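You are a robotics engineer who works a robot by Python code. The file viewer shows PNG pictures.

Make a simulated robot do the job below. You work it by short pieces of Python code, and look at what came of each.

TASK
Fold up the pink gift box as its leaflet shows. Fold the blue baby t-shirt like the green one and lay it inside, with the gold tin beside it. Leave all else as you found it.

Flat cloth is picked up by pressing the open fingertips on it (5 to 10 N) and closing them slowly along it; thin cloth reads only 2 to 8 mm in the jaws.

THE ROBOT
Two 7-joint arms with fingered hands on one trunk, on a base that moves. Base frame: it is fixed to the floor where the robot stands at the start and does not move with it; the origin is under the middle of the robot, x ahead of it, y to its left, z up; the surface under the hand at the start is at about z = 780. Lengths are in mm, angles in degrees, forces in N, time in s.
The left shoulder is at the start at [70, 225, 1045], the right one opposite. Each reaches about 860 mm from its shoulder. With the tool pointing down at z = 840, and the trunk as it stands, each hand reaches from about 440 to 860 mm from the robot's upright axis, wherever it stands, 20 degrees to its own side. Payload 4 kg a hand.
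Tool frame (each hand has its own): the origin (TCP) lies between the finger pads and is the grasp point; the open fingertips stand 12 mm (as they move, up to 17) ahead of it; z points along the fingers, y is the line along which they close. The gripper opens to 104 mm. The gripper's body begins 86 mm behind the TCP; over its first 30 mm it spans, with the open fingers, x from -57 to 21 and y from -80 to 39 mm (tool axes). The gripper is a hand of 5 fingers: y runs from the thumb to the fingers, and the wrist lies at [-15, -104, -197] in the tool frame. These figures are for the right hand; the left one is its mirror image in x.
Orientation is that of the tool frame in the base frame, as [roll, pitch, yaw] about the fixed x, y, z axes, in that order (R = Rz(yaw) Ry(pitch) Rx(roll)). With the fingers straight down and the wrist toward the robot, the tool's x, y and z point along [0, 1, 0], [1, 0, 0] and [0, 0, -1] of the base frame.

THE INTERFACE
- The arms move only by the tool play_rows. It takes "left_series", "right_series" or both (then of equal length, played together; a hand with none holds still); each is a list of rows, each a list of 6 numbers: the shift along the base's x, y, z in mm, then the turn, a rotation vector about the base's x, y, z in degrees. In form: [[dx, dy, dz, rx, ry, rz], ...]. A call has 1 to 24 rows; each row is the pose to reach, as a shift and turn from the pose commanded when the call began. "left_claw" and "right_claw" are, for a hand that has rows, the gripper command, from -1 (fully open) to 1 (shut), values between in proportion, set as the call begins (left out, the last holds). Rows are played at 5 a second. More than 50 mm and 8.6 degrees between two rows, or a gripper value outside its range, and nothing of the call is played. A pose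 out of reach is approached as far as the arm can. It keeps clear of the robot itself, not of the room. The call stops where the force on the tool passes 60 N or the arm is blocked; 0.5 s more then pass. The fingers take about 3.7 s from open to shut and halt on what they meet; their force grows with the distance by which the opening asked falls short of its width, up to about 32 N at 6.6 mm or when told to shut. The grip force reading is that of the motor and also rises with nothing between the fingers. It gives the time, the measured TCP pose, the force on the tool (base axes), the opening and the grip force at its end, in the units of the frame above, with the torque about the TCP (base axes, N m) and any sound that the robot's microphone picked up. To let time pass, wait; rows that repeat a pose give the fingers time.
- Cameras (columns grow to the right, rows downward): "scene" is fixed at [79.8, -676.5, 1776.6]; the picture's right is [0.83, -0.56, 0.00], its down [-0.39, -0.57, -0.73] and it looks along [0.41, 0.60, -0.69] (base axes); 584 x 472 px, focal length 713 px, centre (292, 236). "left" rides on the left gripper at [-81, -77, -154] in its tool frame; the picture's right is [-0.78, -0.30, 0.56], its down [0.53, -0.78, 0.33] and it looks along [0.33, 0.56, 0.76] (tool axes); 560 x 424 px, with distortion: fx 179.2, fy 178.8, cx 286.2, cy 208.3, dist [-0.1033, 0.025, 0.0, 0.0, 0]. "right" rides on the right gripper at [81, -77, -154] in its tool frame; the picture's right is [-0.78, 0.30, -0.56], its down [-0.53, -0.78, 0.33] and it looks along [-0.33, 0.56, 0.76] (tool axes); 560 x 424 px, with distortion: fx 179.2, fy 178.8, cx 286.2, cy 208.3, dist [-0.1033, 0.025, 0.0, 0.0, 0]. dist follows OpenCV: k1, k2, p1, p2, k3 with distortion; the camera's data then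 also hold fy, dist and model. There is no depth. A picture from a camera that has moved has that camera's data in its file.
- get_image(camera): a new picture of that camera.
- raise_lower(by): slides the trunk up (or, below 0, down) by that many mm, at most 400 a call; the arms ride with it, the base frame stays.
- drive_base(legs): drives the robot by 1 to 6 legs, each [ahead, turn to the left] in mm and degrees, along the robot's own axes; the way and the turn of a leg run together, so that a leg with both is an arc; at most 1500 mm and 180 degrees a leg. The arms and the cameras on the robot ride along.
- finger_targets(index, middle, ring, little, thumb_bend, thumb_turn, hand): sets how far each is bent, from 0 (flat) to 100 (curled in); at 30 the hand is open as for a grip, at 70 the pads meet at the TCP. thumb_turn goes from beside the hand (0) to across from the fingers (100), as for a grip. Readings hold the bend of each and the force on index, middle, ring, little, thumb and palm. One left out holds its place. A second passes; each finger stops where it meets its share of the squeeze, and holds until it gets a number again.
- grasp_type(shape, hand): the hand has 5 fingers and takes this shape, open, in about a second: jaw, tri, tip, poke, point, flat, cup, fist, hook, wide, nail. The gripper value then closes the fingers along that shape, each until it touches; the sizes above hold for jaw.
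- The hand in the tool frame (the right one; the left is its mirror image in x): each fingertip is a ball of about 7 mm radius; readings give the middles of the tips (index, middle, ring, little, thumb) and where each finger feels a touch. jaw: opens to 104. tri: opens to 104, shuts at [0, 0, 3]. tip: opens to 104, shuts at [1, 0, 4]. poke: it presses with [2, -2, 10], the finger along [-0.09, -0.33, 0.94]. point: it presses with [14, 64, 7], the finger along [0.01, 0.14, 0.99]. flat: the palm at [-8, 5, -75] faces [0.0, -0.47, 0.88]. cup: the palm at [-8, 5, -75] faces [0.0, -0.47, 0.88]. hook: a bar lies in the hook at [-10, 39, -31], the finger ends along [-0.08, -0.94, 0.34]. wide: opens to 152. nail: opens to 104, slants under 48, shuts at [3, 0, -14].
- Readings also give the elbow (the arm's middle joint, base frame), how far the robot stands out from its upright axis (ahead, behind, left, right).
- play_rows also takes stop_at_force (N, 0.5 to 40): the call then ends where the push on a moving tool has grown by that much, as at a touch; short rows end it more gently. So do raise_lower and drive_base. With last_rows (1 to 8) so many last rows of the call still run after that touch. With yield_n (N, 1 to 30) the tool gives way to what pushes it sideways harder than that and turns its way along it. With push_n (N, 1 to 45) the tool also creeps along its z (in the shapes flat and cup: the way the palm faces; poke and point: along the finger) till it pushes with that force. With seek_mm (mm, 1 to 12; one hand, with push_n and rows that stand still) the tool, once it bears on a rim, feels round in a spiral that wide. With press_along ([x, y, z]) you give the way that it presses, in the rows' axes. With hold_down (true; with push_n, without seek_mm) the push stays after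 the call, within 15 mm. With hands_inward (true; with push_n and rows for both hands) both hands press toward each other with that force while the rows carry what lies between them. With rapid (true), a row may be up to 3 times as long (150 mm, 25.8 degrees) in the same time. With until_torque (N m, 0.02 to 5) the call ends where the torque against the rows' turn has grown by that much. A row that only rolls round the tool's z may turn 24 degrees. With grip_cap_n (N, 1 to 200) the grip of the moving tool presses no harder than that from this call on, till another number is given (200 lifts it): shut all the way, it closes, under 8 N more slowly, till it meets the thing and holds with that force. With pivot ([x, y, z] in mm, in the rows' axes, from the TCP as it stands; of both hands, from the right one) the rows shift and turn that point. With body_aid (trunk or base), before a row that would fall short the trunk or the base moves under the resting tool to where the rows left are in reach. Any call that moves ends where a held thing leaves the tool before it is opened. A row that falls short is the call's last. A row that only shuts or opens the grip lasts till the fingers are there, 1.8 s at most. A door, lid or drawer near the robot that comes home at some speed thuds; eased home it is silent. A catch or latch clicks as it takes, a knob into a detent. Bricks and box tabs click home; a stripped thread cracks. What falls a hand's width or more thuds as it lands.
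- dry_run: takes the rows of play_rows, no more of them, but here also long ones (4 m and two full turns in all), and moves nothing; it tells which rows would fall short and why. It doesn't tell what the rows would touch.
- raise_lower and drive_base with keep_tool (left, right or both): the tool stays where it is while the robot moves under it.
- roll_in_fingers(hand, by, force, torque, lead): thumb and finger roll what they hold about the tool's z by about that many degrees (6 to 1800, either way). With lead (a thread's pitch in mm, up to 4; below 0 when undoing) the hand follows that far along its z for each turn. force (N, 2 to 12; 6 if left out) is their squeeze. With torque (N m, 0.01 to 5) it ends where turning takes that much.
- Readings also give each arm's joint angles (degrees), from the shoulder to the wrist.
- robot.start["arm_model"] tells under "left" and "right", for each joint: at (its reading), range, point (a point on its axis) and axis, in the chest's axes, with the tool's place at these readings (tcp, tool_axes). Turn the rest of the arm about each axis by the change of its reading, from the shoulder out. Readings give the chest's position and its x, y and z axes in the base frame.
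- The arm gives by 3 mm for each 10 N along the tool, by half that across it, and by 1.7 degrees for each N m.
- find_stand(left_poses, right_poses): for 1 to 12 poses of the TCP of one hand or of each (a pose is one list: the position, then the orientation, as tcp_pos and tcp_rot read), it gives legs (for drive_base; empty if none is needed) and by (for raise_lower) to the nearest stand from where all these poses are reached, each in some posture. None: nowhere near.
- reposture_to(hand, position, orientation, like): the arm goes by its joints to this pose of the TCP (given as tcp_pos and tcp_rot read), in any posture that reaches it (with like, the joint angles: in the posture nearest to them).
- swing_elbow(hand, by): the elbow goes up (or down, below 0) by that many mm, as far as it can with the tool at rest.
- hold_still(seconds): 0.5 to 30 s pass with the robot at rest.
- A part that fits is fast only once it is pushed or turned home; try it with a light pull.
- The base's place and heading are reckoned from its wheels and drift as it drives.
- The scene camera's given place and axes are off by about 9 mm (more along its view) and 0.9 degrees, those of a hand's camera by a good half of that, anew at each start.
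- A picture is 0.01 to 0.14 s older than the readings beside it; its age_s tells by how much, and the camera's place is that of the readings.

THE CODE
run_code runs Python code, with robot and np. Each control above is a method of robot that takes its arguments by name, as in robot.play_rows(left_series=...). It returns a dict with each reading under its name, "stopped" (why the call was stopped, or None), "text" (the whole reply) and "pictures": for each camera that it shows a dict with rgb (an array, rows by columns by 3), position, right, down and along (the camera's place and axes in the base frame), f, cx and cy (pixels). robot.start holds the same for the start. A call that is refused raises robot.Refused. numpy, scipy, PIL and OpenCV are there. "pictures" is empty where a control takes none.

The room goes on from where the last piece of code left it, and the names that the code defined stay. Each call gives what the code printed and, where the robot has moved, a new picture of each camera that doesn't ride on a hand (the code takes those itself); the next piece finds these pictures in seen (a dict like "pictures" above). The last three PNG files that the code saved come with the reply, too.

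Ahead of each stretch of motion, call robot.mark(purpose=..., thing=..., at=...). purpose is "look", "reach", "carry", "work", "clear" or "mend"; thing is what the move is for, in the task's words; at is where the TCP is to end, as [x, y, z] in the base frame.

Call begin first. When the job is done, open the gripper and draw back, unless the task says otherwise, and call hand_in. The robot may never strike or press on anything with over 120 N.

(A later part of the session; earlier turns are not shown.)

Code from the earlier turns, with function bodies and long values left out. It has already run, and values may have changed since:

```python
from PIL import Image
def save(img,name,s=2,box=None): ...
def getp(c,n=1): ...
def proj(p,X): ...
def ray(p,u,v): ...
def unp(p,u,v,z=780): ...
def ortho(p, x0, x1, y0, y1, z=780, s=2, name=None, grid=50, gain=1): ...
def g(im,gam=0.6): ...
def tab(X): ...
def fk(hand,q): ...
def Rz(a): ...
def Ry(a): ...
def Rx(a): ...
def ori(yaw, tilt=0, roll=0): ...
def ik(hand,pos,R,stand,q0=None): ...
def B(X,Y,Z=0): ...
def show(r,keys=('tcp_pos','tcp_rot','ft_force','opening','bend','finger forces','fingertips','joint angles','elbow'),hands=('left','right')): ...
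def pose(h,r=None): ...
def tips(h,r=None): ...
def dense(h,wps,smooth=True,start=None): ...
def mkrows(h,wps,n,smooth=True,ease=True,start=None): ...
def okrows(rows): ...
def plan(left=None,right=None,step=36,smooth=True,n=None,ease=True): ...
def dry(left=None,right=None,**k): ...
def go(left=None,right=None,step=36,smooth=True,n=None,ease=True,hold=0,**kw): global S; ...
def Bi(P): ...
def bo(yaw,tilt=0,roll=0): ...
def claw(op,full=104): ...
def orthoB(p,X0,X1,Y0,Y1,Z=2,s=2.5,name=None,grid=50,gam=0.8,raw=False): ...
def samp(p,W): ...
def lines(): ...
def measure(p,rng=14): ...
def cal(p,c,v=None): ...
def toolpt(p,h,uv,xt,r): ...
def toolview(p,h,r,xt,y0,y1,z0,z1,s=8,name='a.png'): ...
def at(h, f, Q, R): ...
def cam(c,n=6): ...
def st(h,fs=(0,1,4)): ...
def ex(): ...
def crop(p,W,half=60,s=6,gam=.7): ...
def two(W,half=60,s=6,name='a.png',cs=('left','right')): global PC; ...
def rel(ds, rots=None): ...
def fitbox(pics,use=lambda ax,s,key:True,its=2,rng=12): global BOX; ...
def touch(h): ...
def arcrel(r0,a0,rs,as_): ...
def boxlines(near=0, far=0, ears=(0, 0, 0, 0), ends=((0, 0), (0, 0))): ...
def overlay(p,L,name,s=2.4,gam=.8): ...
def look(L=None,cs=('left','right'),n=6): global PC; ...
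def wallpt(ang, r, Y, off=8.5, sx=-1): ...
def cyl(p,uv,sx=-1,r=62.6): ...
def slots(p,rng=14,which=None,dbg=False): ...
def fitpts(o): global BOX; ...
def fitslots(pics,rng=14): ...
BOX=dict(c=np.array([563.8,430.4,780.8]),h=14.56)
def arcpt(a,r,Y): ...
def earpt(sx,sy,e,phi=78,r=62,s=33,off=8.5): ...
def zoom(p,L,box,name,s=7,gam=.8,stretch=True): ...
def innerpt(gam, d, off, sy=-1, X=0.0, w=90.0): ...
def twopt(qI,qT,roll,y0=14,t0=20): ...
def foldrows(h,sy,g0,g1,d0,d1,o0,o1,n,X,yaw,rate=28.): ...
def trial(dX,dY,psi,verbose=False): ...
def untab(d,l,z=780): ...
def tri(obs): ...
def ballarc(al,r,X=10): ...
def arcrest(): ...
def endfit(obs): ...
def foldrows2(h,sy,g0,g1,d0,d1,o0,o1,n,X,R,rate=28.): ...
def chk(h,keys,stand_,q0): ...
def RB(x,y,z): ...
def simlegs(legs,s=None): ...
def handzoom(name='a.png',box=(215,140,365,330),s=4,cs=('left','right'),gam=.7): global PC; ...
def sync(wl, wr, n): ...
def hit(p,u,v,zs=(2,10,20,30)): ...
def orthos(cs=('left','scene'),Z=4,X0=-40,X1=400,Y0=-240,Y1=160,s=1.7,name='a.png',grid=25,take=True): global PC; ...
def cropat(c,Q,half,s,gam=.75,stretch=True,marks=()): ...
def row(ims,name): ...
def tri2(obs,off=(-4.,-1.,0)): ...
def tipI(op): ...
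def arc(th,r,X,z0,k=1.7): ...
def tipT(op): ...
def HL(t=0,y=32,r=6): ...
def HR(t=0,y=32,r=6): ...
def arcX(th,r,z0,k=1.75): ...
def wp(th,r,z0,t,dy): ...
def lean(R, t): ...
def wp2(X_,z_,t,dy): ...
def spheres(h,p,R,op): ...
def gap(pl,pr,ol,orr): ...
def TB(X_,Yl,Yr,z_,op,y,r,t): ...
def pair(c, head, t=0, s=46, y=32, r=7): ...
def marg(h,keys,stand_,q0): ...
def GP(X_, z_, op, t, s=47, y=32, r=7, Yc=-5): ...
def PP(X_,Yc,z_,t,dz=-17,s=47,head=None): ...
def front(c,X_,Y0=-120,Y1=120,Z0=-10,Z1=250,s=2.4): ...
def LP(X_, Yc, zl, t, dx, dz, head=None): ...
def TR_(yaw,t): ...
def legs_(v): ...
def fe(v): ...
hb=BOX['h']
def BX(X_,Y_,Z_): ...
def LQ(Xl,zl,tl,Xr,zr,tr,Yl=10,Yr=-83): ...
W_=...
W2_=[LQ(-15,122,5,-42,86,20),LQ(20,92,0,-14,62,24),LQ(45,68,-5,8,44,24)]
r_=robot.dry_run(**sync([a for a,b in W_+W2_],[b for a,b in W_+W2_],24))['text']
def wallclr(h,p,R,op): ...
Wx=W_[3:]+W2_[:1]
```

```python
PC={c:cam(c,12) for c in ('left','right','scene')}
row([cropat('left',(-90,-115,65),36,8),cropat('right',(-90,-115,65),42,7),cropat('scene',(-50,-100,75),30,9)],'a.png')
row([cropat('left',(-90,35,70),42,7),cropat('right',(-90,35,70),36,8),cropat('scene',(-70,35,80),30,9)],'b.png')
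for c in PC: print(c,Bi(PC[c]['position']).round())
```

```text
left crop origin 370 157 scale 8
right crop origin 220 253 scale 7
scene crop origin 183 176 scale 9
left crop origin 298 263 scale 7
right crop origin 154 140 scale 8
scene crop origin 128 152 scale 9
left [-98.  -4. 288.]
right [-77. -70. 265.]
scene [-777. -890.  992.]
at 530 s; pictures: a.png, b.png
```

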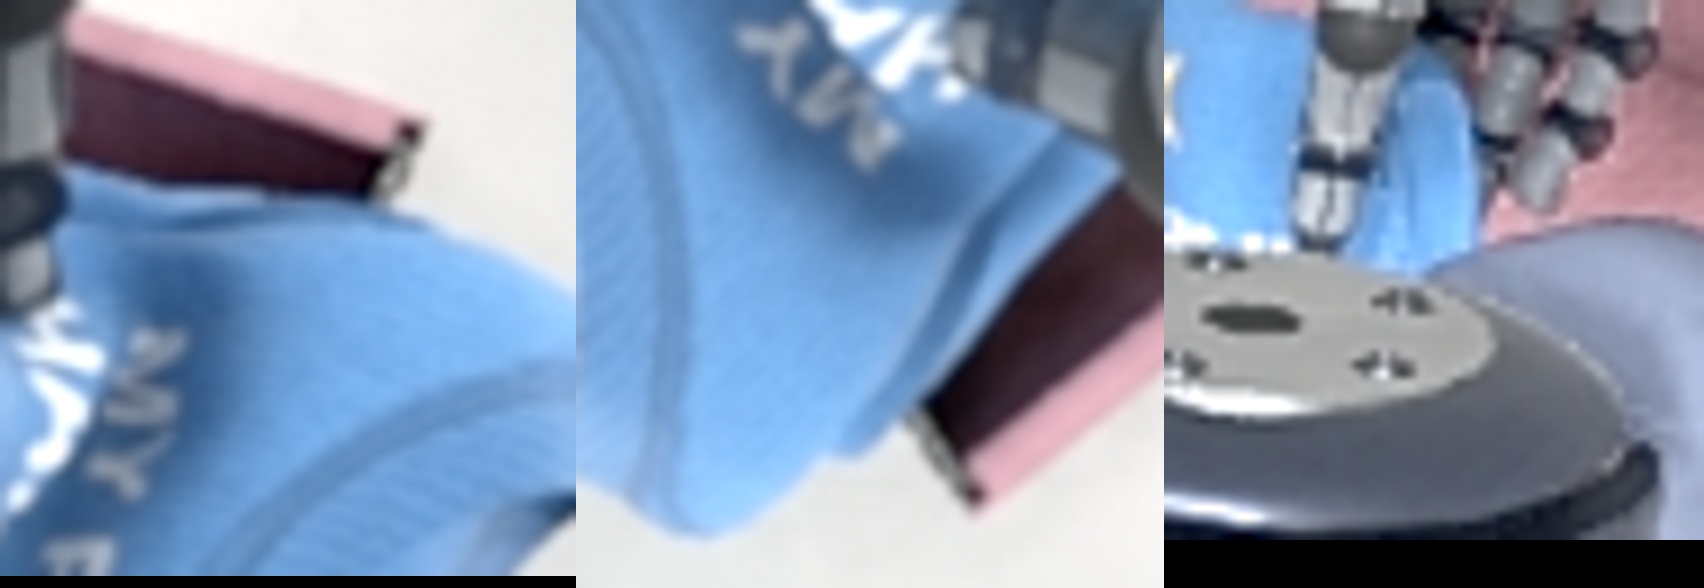

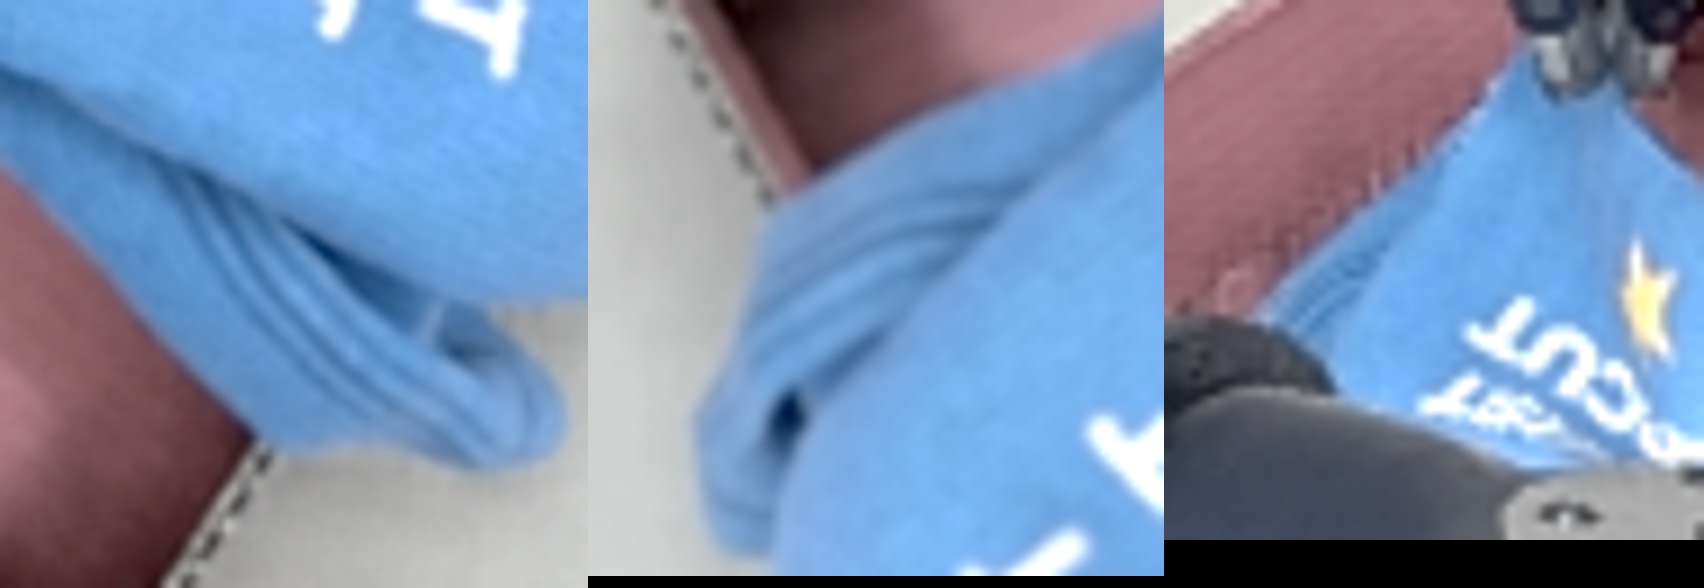

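```python
BOXN={'c':B(6,0,0),'h':BOX['h']}; BOX.update(BOXN)
Wx=[LQ(18,98,0,-14,68,24,10,-81),LQ(46,70,-5,12,46,24,12,-79)]
S=robot.play_rows(**sync([a for a,b in Wx],[b for a,b in Wx],9)); ex(); st('left');st('right')
PC={c:cam(c,5) for c in ('left','right','scene')}
row([cropat('left',(-30,-35,40),100,3,stretch=False),cropat('right',(-30,-35,40),100,3,stretch=False),cropat('scene',(0,-40,40),60,5,stretch=False)],'a.png')
orthos(cs=('left','right'),X0=-150,X1=130,Y0=-170,Y1=170,s=2.4,name='b.png',take=False,Z=63)
```

```text
t 532.6 stopped: None | 
left tcpB [46.5 12.4 69.3] tipsB [[51.8, 3.4, 65.1], [57.2, 19.0, 65.1], [41.9, 14.6, 65.0]] F_B [-4.  -2.2  0. ] ff [0.0, 0.0, 0.0, 0.1, 0.0, 0.0] open 0.0
right tcpB [ 11.2 -79.   46.1] tipsB [[9.4, -71.3, 41.8], [16.5, -87.2, 37.6], [-1.0, -86.7, 47.4]] F_B [3.2 2.3 0.6] ff [0.1, 0.0, 0.0, 0.0, 0.0, 0.0] open 0.0
left crop origin 283 145 scale 3
right crop origin 128 129 scale 3
scene crop origin 152 133 scale 5
at 533 s; pictures: scene, a.png, b.png
```

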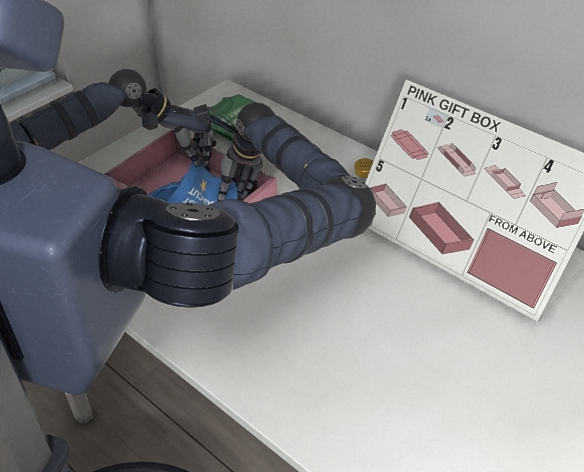

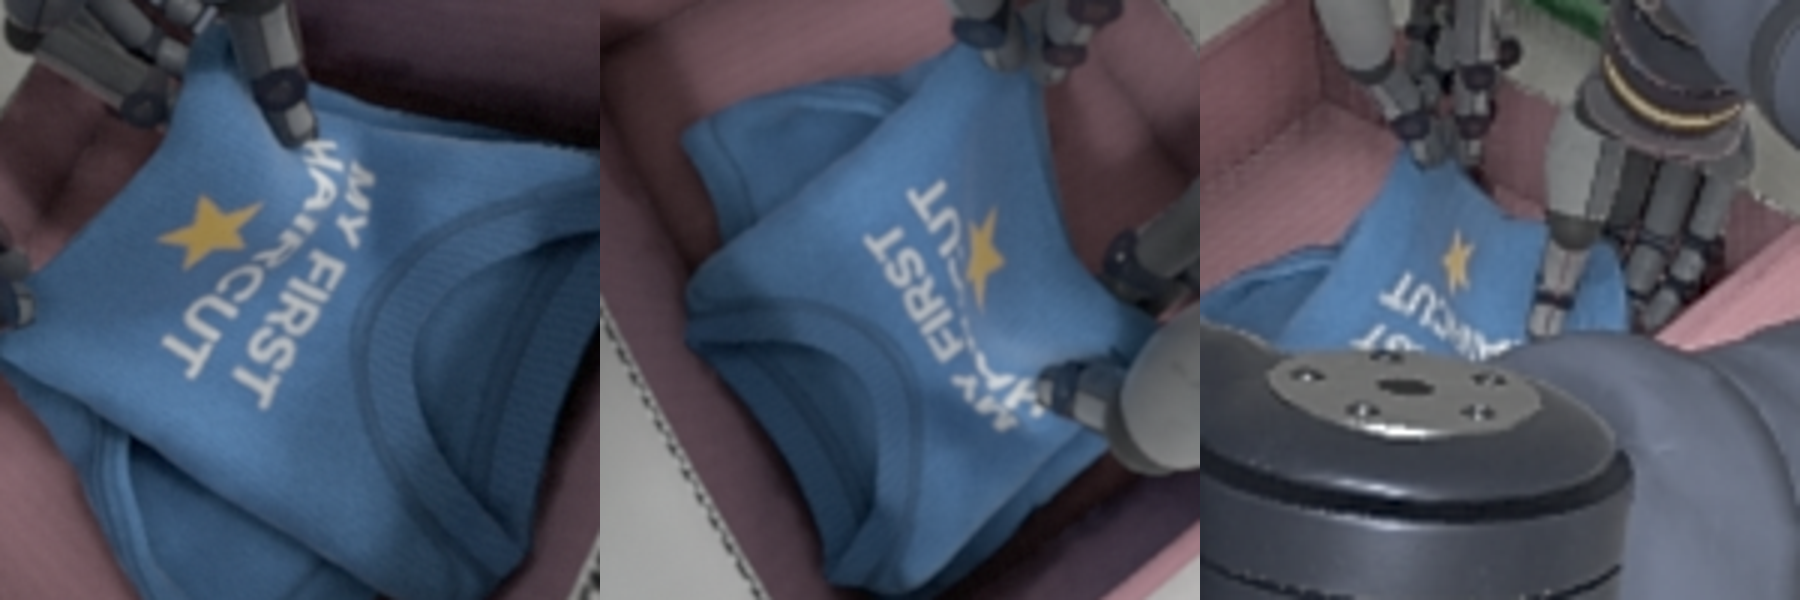

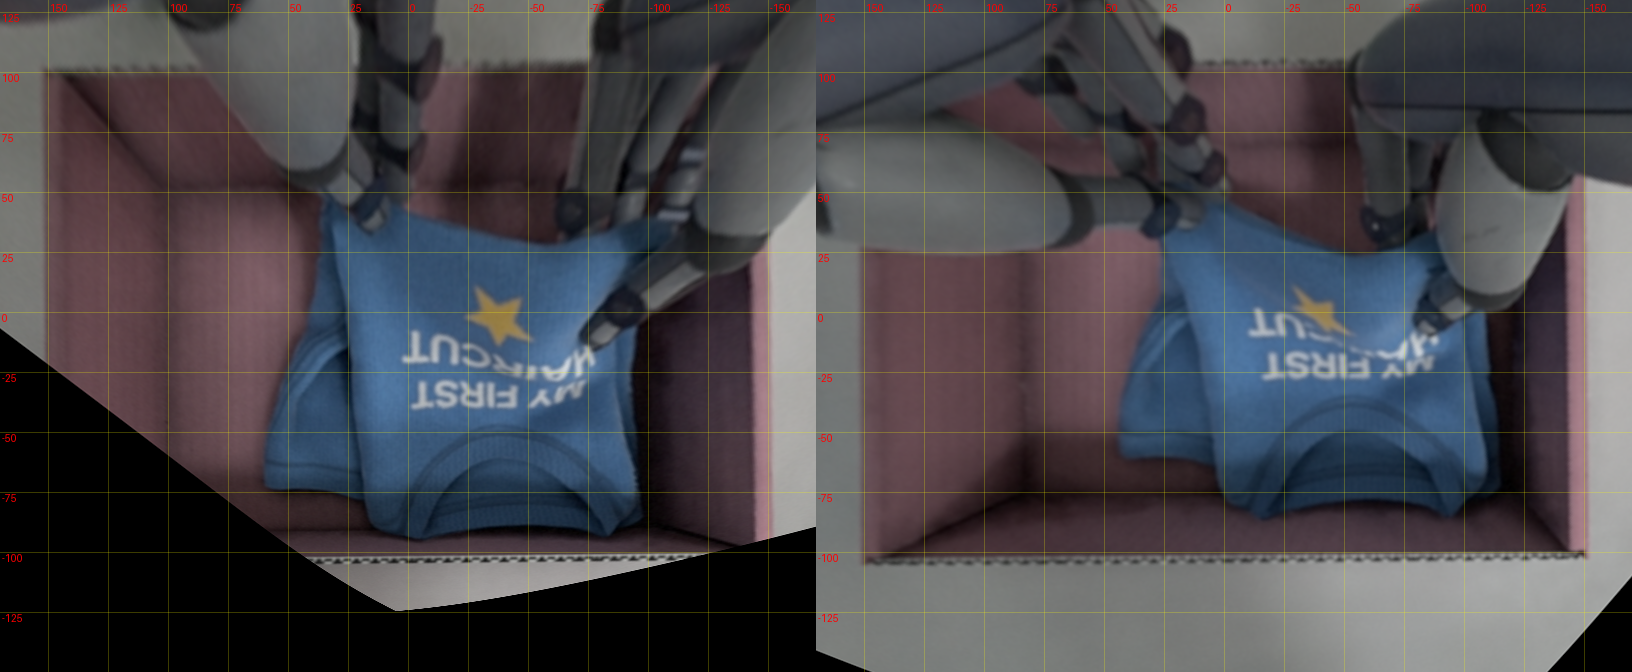

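```python
PC={c:cam(c,10) for c in ('left','right','scene')}
ims=[orthoB(PC[c],-120,110,-150,150,Z=Z_,s=2.9,grid=25,gam=.6) for Z_ in (4,22) for c in ('left','right')]
o=Image.new('RGB',(ims[0].width*2,ims[0].height*2))
for k,i in enumerate(ims): o.paste(i,((k%2)*i.width,(k//2)*i.height))
o.save('a.png')
for c in PC: print(c,Bi(PC[c]['position']).round())
```

```text
left [-65.   0. 218.]
right [-12. -66. 226.]
scene [-783. -890.  992.]
at 533 s; pictures: a.png
```

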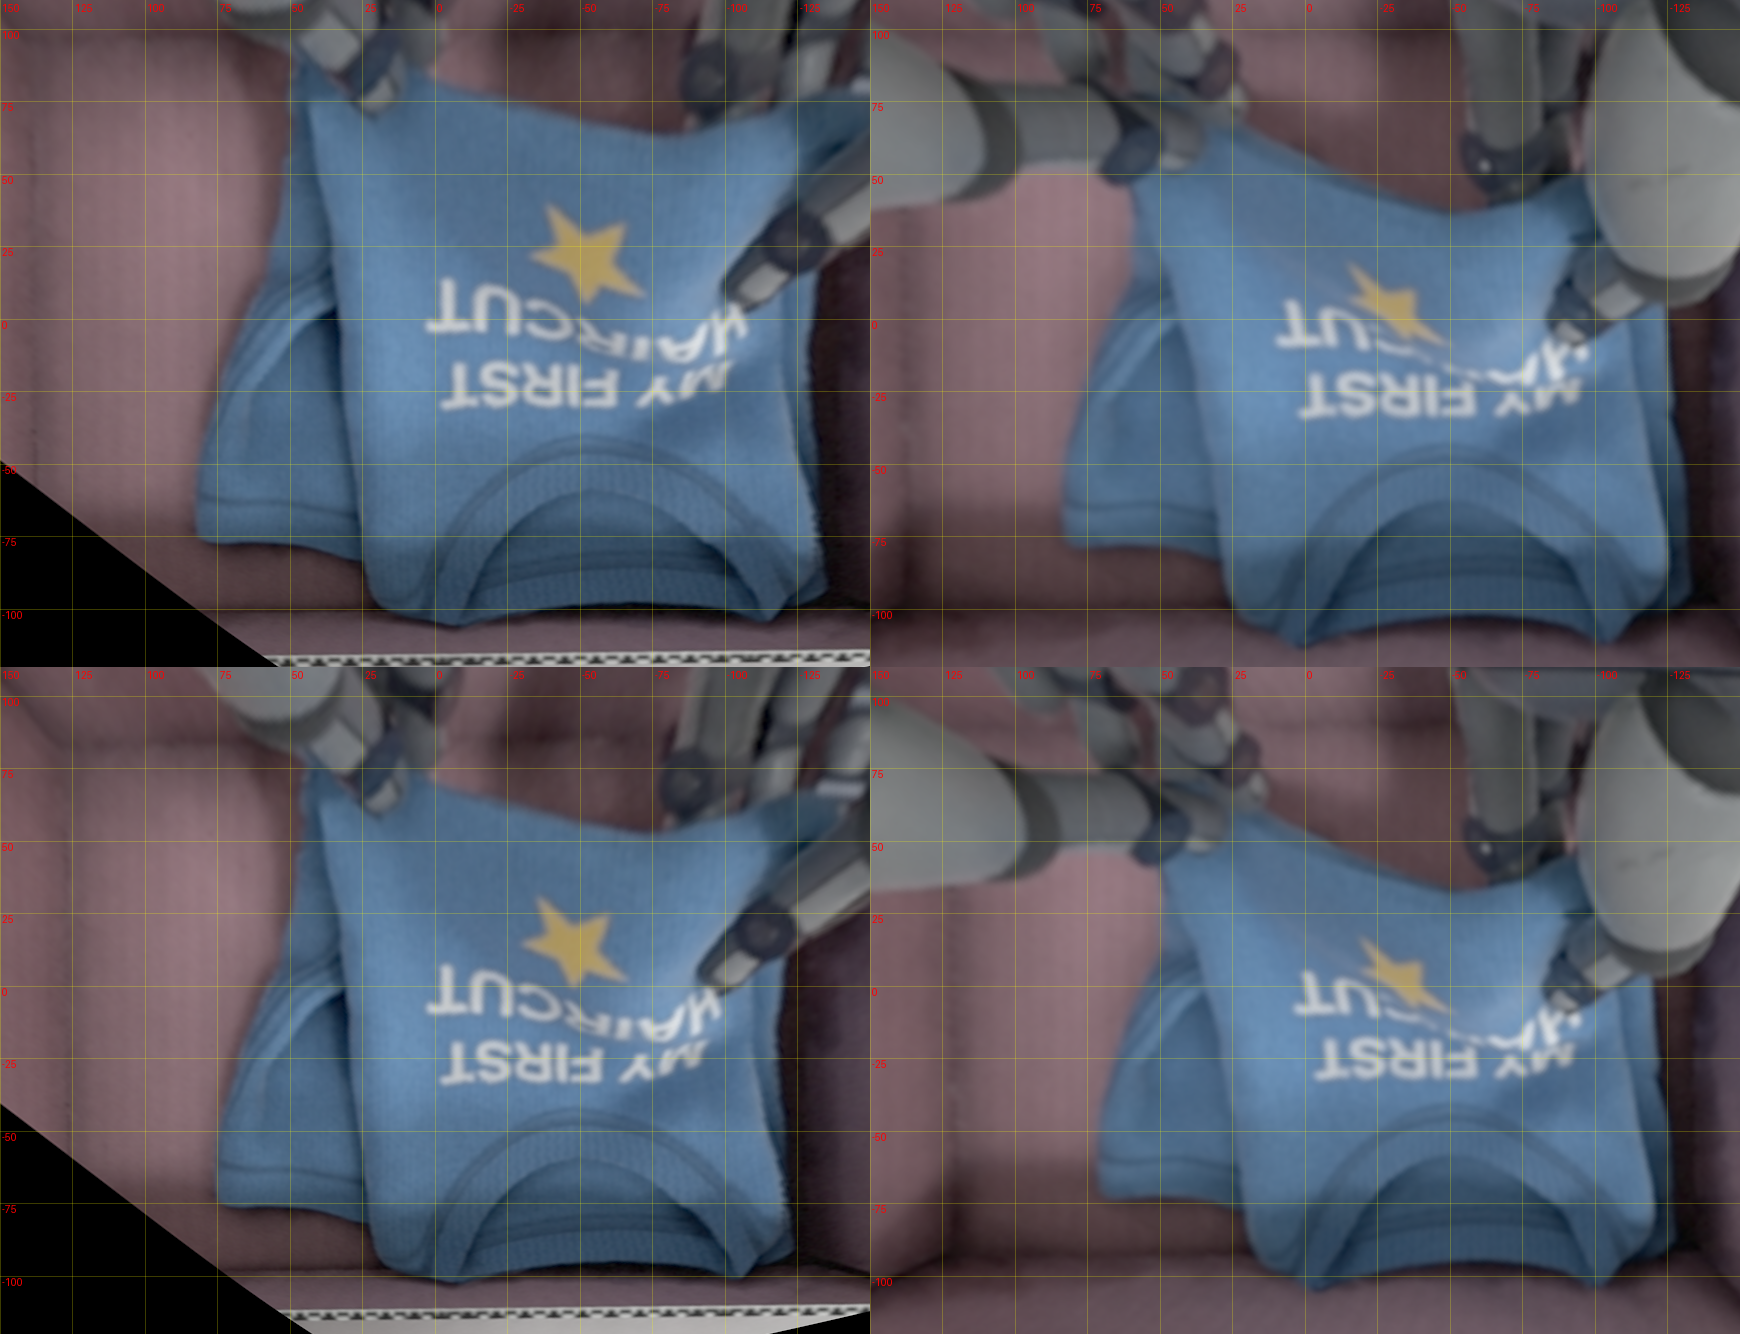

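```python
Wx=[LQ(54,72,-6,19,48,22,12,-79)]
print(wallclr('left',*Wx[0][0],14),wallclr('right',*Wx[0][1],22))
S=robot.play_rows(**sync([a for a,b in Wx],[b for a,b in Wx],2))
robot.mark(purpose='clear',thing='blue baby t-shirt',at=BX(70,-79,100).round().tolist())
S=robot.play_rows(left_series=rel([[0,0,0],[0,0,1],[0,0,2],[0,0,4],[0,0,6],[0,0,8]]),right_series=rel([[0,0,0],[0,0,0],[0,0,1],[0,0,3],[0,0,6],[0,0,9]]),left_claw=claw(16),right_claw=claw(22))
ex(); st('left');st('right')
PC={c:cam(c,5) for c in ('left','right','scene')}
row([cropat('left',(10,-35,30),100,3,stretch=False),cropat('right',(10,-35,30),100,3,stretch=False),cropat('scene',(20,-40,40),50,6,stretch=False)],'a.png')
```

```text
[13, 113, 131, 97] [2, 96, 29, 188]
  t 536.2 stopped: None | 
left tcpB [53.9 12.2 81. ] tipsB [[63.3, -0.7, 79.9], [72.4, 13.3, 77.7], [40.7, 19.9, 77.0]] F_B [-0.9  0.4 -2.4] ff [0.0, 0.1, 0.0, 0.1, 0.1, 0.1] open 17.5
right tcpB [ 19.1 -79.3  57.3] tipsB [[28.2, -64.7, 49.3], [34.9, -79.5, 45.8], [7.9, -85.8, 59.9]] F_B [0.1 0.2 0.4] ff [0.0, 0.0, 0.0, 0.1, 0.0, 0.0] open 18.5
left crop origin 257 137 scale 3
right crop origin 155 116 scale 3
scene crop origin 169 138 scale 6
at 536 s; pictures: scene, a.png
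```

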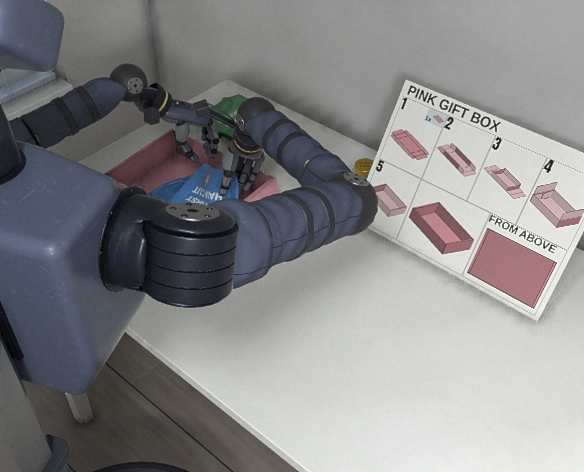

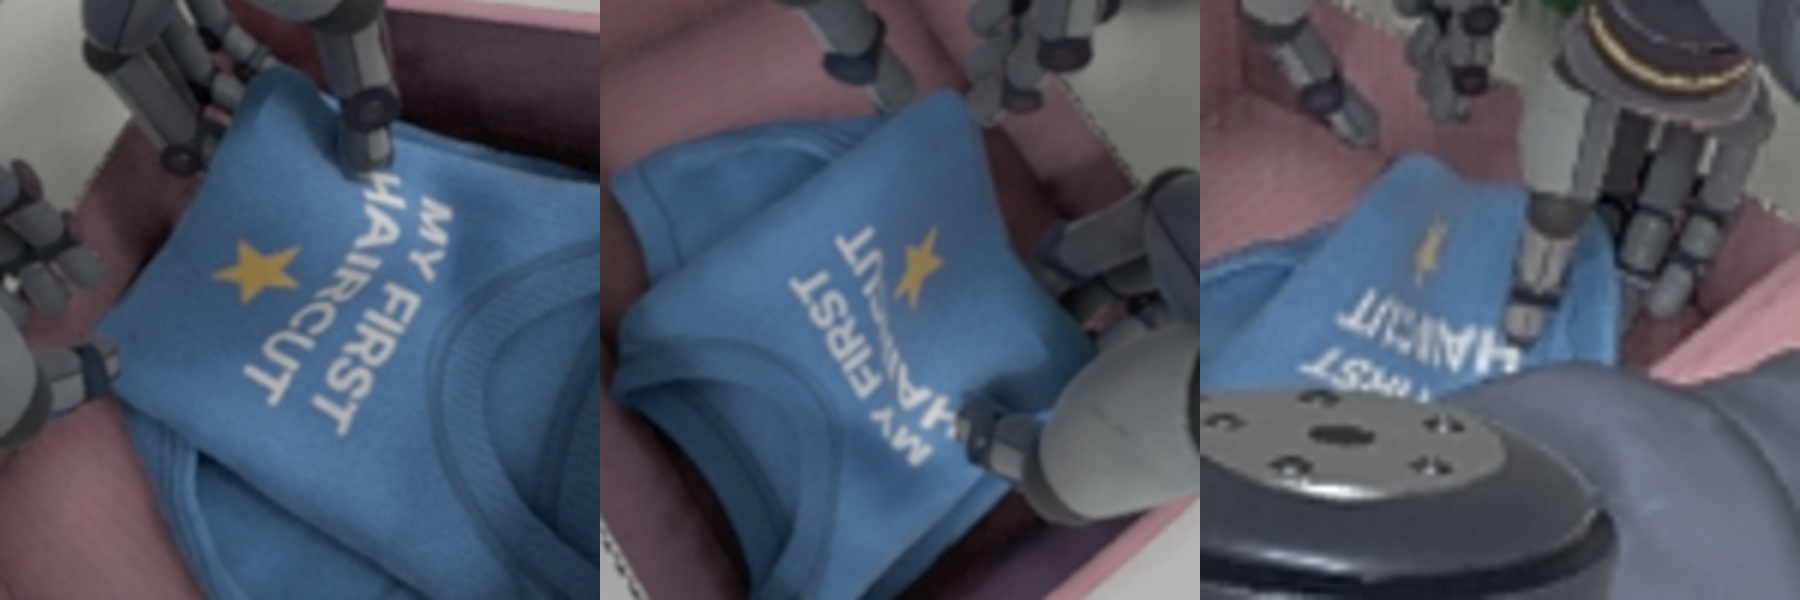

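```python
def RR(t): return pair(BX(0,0,0),hb,t)[1][1]
def RL_(t): return pair(BX(0,0,0),hb,t)[0][1]
wr=[(B(29,-79,67),RR(8)),(B(44,-79,76),RR(-10)),(B(62,-79,76),RR(-24)),(B(74,-79,84),RR(-28))]
wl=[(B(50,26,96),bo(-40,2,-5)),(B(30,48,106),bo(-54,4,-3)),(B(5,62,108),bo(-70,6,0)),(B(-15,68,104),bo(-82,8,0))]
print([wallclr('right',p,R,24)[0] for p,R in wr],[gap(a,b,24,24)[0] for a,b in zip(wl,wr)])
rows=sync(wl,wr,13); r_=robot.dry_run(**rows)['text']; print(r_[:300].split('left fingertips')[0])
if r_.startswith('every'):
    S=robot.play_rows(**rows,left_claw=claw(30)); ex(); st('left');st('right')
    PC={c:cam(c,8) for c in ('left','right','scene')}
    ims=[orthoB(PC[c],-120,120,-155,155,Z=Z_,s=2.7,grid=25,gam=.6) for Z_ in (4,22) for c in ('left','right')]
    o=Image.new('RGB',(ims[0].width*2,ims[0].height*2))
    for k,i in enumerate(ims): o.paste(i,((k%2)*i.width,(k//2)*i.height))
    o.save('a.png')
    for c in PC: print(c,Bi(PC[c]['position']).round())
```

```text
[22, 22, 16, 21] [35, 52, 69, 86]
every row is in reach

  t 539.3 stopped: None | 
left tcpB [-14.9  68.1 104.4] tipsB [[-17.0, 45.5, 103.8], [-0.4, 47.0, 103.0], [-18.4, 90.4, 98.6]] F_B [-0.1 -0.9 -0.7] ff [0.0, 0.0, 0.0, 0.1, 0.0, 0.0] open 31.0
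right tcpB [ 74.  -78.9  84. ] tipsB [[85.9, -64.2, 85.7], [94.7, -77.8, 89.2], [60.8, -88.8, 72.6]] F_B [-1.4 -1.1 -3.3] ff [0.0, 0.1, 0.1, 0.0, 0.0, 0.0] open 21.0
left [-109.  151.  241.]
right [-83. -66. 177.]
scene [-783. -890.  992.]
at 539 s; pictures: scene, a.png
```

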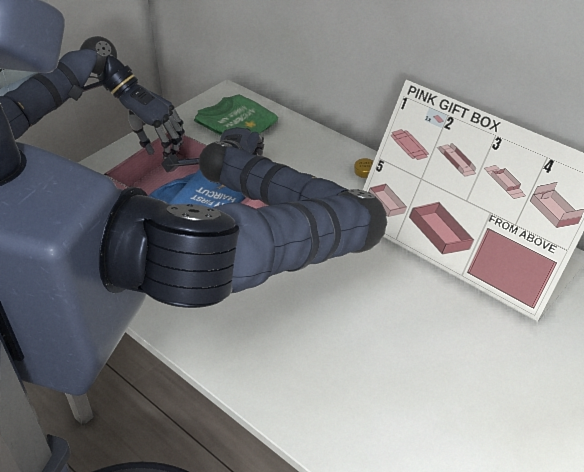

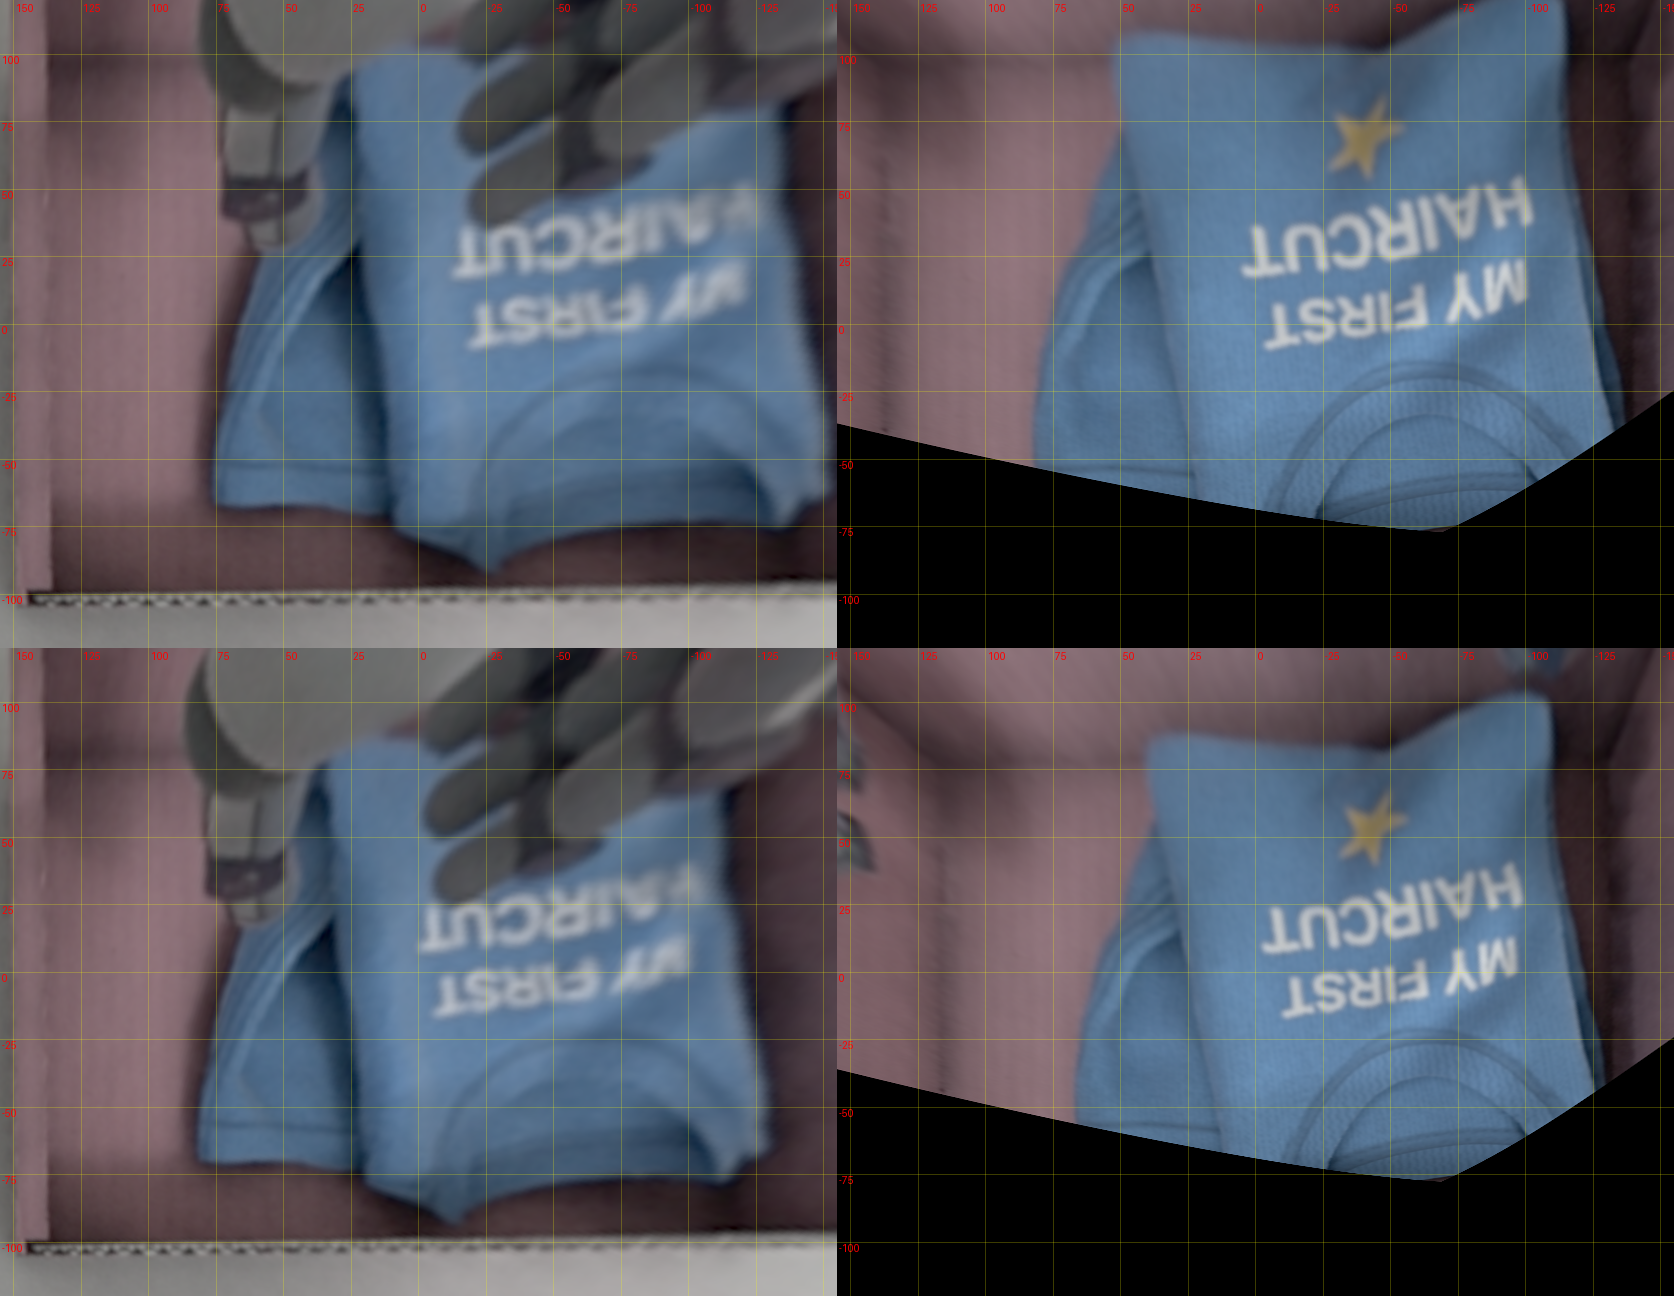

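```python
def RP(X_,Y_,z_,t,yaw=98): return (B(X_,Y_,z_),bo(yaw,t))
def LPp(X_,Y_,z_,t,yaw=-86): return (B(X_,Y_,z_),bo(yaw,t))
Lwait=LPp(-22,160,118,10)
Rg_=[RP(-30,9,55,-15),RP(-30,9,20,-15),RP(-28,-8,21,-15),RP(-28,-20,50,0),RP(-26,-42,68,18),RP(-24,-60,72,32)]
Lg_=[LPp(-28,68,50,4),LPp(-28,66,14,-2),LPp(-28,72,14,-2),LPp(-28,56,44,8),LPp(-30,24,58,20),LPp(-32,-10,44,28),LPp(-32,-20,30,30)]
print('R vs waiting L',[gap(Lwait,r_,24,30 if i<2 else 0)[0] for i,r_ in enumerate(Rg_)])
print('L vs holding R',[gap(l_,Rg_[-1],24 if i<2 else 0,0)[0] for i,l_ in enumerate(Lg_)],gap(Lg_[-2],Rg_[-1],16,0))
print('walls R',[wallclr('right',*r_,30 if i<2 else 0) for i,r_ in enumerate(Rg_)])
print('walls L',[wallclr('left',*l_,24 if i<2 else 0) for i,l_ in enumerate(Lg_)])
st_=(*S['robot x, y, heading'],S['chest position'][2])
print(chk('right',[(str(i),*r_) for i,r_ in enumerate(Rg_)],st_,S['right_joint angles']))
print(chk('left',[(str(i),*r_) for i,r_ in enumerate([Lwait]+Lg_)],st_,S['left_joint angles']))
```

```text
R vs waiting L [59, 63, 79, 104, 133, 163]
L vs holding R [59, 57, 70, 58, 38, 11, 7] (7, (np.int64(4), np.int64(3)))
walls R [[84, 48, 118, 74], [81, 44, 106, 67], [78, 47, 97, 92], [80, 53, 77, 123], [80, 60, 49, 164], [78, 63, 24, 186]]
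walls L [[77, 59, 165, 34], [70, 49, 154, 17], [70, 49, 168, 17], [78, 57, 162, 35], [81, 56, 145, 52], [82, 44, 113, 60], [81, 41, 104, 42]]
0:e0 m26(j2) r575 ez1054 | 1:e0 m25(j2) r584 ez1040 | 2:e0 m28(j2) r574 ez1037 | 3:e0 m38(j2) r536 ez1016 | 4:e0 m47(j2) r512 ez983 | 5:e0 m48(j2) r513 ez952
0:e0 m15(j6) r632 ez1096 | 1:e0 m27(j6) r596 ez1029 | 2:e0 m31(j6) r598 ez1022 | 3:e0 m30(j6) r599 ez1024 | 4:e0 m27(j6) r599 ez1023 | 5:e0 m26(j6) r602 ez1011 | 6:e0 m26(j6) r609 ez995 | 7:e0 m27(j6) r615 ez992
at 539 s; pictures: none, as the robot has not moved
```

```python
robot.mark(purpose='mend',thing='blue baby t-shirt',at=Rg_[1][0].round().tolist())
Lwait=LPp(-25,146,112,6,-72)
wl=[LPp(-20,112,112,7,-78),LPp(-24,140,113,6,-73),Lwait,Lwait]
wr=[(B(45,-58,98),bo(52,12,3)),RP(-2,-18,88,-4,82),RP(-28,8,54,-15),RP(-30,11,21,-15)]
print([gap(a,b,26,30)[0] for a,b in zip(wl,wr)],[wallclr('right',*b,30) for b in wr])
rows=sync(wl,wr,18); r_=robot.dry_run(**rows)['text']; print(r_[:300].split('left fingertips')[0])
if r_.startswith('every'):
    S=robot.play_rows(**rows,left_claw=claw(26),right_claw=claw(32)); ex(); st('left');st('right',(0,1,2,4))
    PC={c:cam(c,6) for c in ('left','right','scene')}
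    row([cropat('left',(-20,15,15),60,5,stretch=False),cropat('right',(-25,15,15),60,5,stretch=False),cropat('scene',(0,-10,30),50,6,stretch=False)],'a.png')
```

```text
[104, 58, 44, 41] [[35, 119, 65, 174], [60, 90, 96, 120], [82, 50, 117, 75], [81, 45, 109, 65]]
every row is in reach

Traceback (most recent call last):
  File "code202", line 9, in <module>
    S=robot.play_rows(**rows,left_claw=claw(26),right_claw=claw(32)); ex(); st('left');st('right',(0,1,2,4))
Refused: row 7 steps farther than a row can; nothing moved
at 539 s; pictures: scene
```

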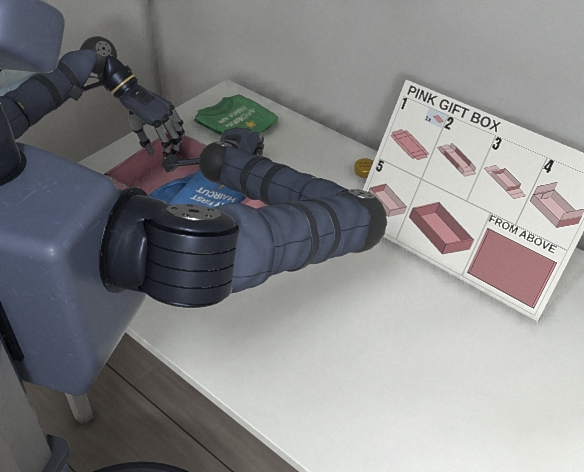

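```python
def play(wl,wr,n,**kw):
    global S
    while True:
        rows=sync(wl,wr,n)
        if all(okrows(np.array(v)) for v in rows.values()) or n>=24: break
        n+=1
    r_=robot.dry_run(**rows)['text']
    if not r_.startswith('every'): print('NOT PLAYED',r_[:600]); return False
    S=robot.play_rows(**rows,**kw); ex(); return True
play(wl,wr,19,left_claw=claw(26),right_claw=claw(32))
st('left');st('right',(0,1,2,4))
PC={c:cam(c,6) for c in ('left','right','scene')}
row([cropat('left',(-20,15,15),60,5,stretch=False),cropat('right',(-25,15,15),60,5,stretch=False),cropat('scene',(0,-10,30),50,6,stretch=False)],'a.png')
```

```text
t 544.1 stopped: None | 
left tcpB [-25.1 145.8 111.5] tipsB [[-24.6, 124.6, 109.7], [-8.7, 129.9, 109.6], [-31.5, 165.8, 106.8]] F_B [-2.1 -0.5 -0.6] ff [0.0, 0.0, 0.1, 0.1, 0.1, 0.0] open 25.5
right tcpB [-30.5  11.4  21. ] tipsB [[-39.1, 30.1, 12.1], [-22.3, 33.8, 10.9], [-5.8, 37.9, 14.8], [-27.7, -12.3, 24.1]] F_B [ 0.7 -3.3  1.8] ff [0.1, 0.0, 0.0, 0.0, 0.1, 0.0] open 30.8
left crop origin 254 126 scale 5
right crop origin 230 184 scale 5
scene crop origin 152 141 scale 6
at 544 s; pictures: scene, a.png
```

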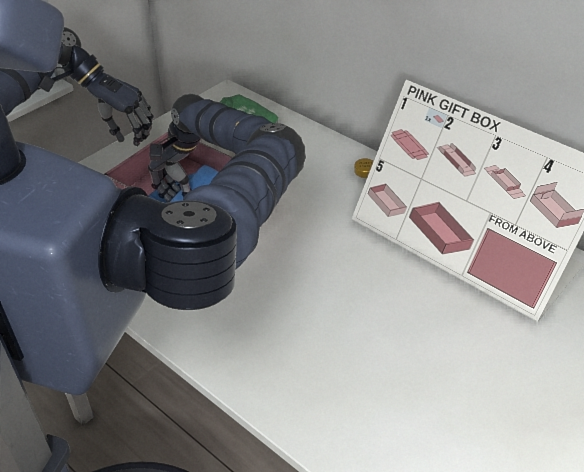

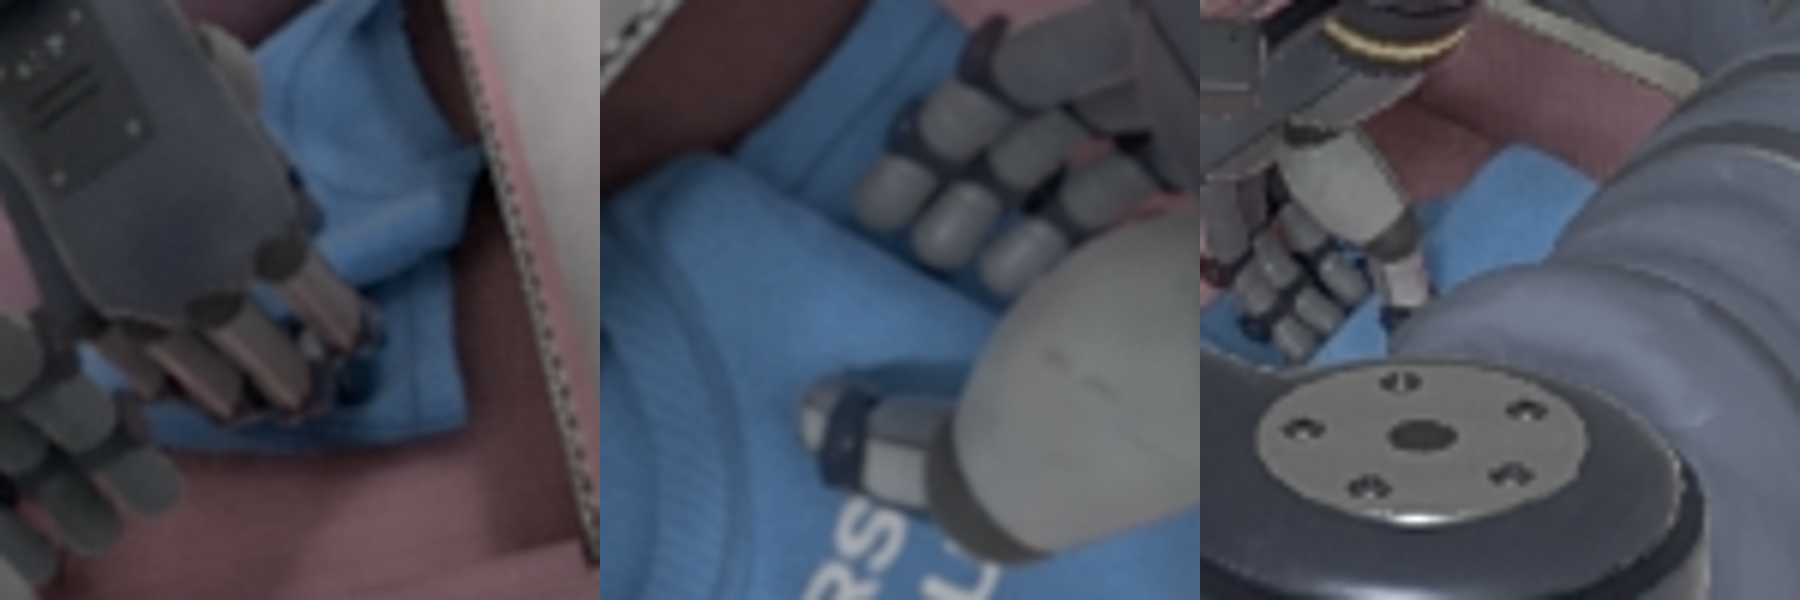

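```python
f=np.clip(np.arange(1,10)/7,0,1)
S=robot.play_rows(right_series=rel([[2.3*a,-17*a,1.0*a] for a in f]),right_claw=1,grip_cap_n=20); ex()
st('right',(0,1,2,4))
PC={c:cam(c,4) for c in ('left','right')}
i1=[cropat('left',(-20,5,15),60,5,stretch=False),cropat('right',(-25,5,15),60,5,stretch=False)]
play(None,[RP(-28,-11,36,-8),RP(-27,-22,54,4)],5)
st('right',(0,1,2,4))
PC={c:cam(c,6) for c in ('left','right','scene')}
row(i1,'a.png')
row([cropat('left',(-20,5,25),60,5,stretch=False),cropat('right',(-25,-5,35),75,4,stretch=False),cropat('scene',(0,-10,30),50,6,stretch=False)],'b.png')
```

```text
t 546.3 stopped: None | 
right tcpB [-27.6  -5.8  21.8] tipsB [[-34.8, -2.4, 15.3], [-15.7, -1.0, 16.0], [0.4, -2.4, 22.0], [-26.8, -15.3, 20.2]] F_B [ 0.3 -0.3 -0.2] ff [0.0, 0.0, 0.0, 0.0, 0.1, 0.1] open 0.0
left crop origin 254 121 scale 5
right crop origin 232 177 scale 5
  t 549.0 stopped: None | 
right tcpB [-27.1 -22.2  54.8] tipsB [[-31.4, -16.5, 51.6], [-16.7, -16.6, 50.7], [0.9, -18.7, 54.8], [-25.0, -29.8, 50.3]] F_B [ 1.  -1.2 -0.9] ff [0.0, 0.1, 0.0, 0.0, 0.0, 0.0] open 0.0
left crop origin 251 118 scale 5
right crop origin 210 162 scale 4
scene crop origin 152 141 scale 6
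at 549 s; pictures: scene, a.png, b.png
```

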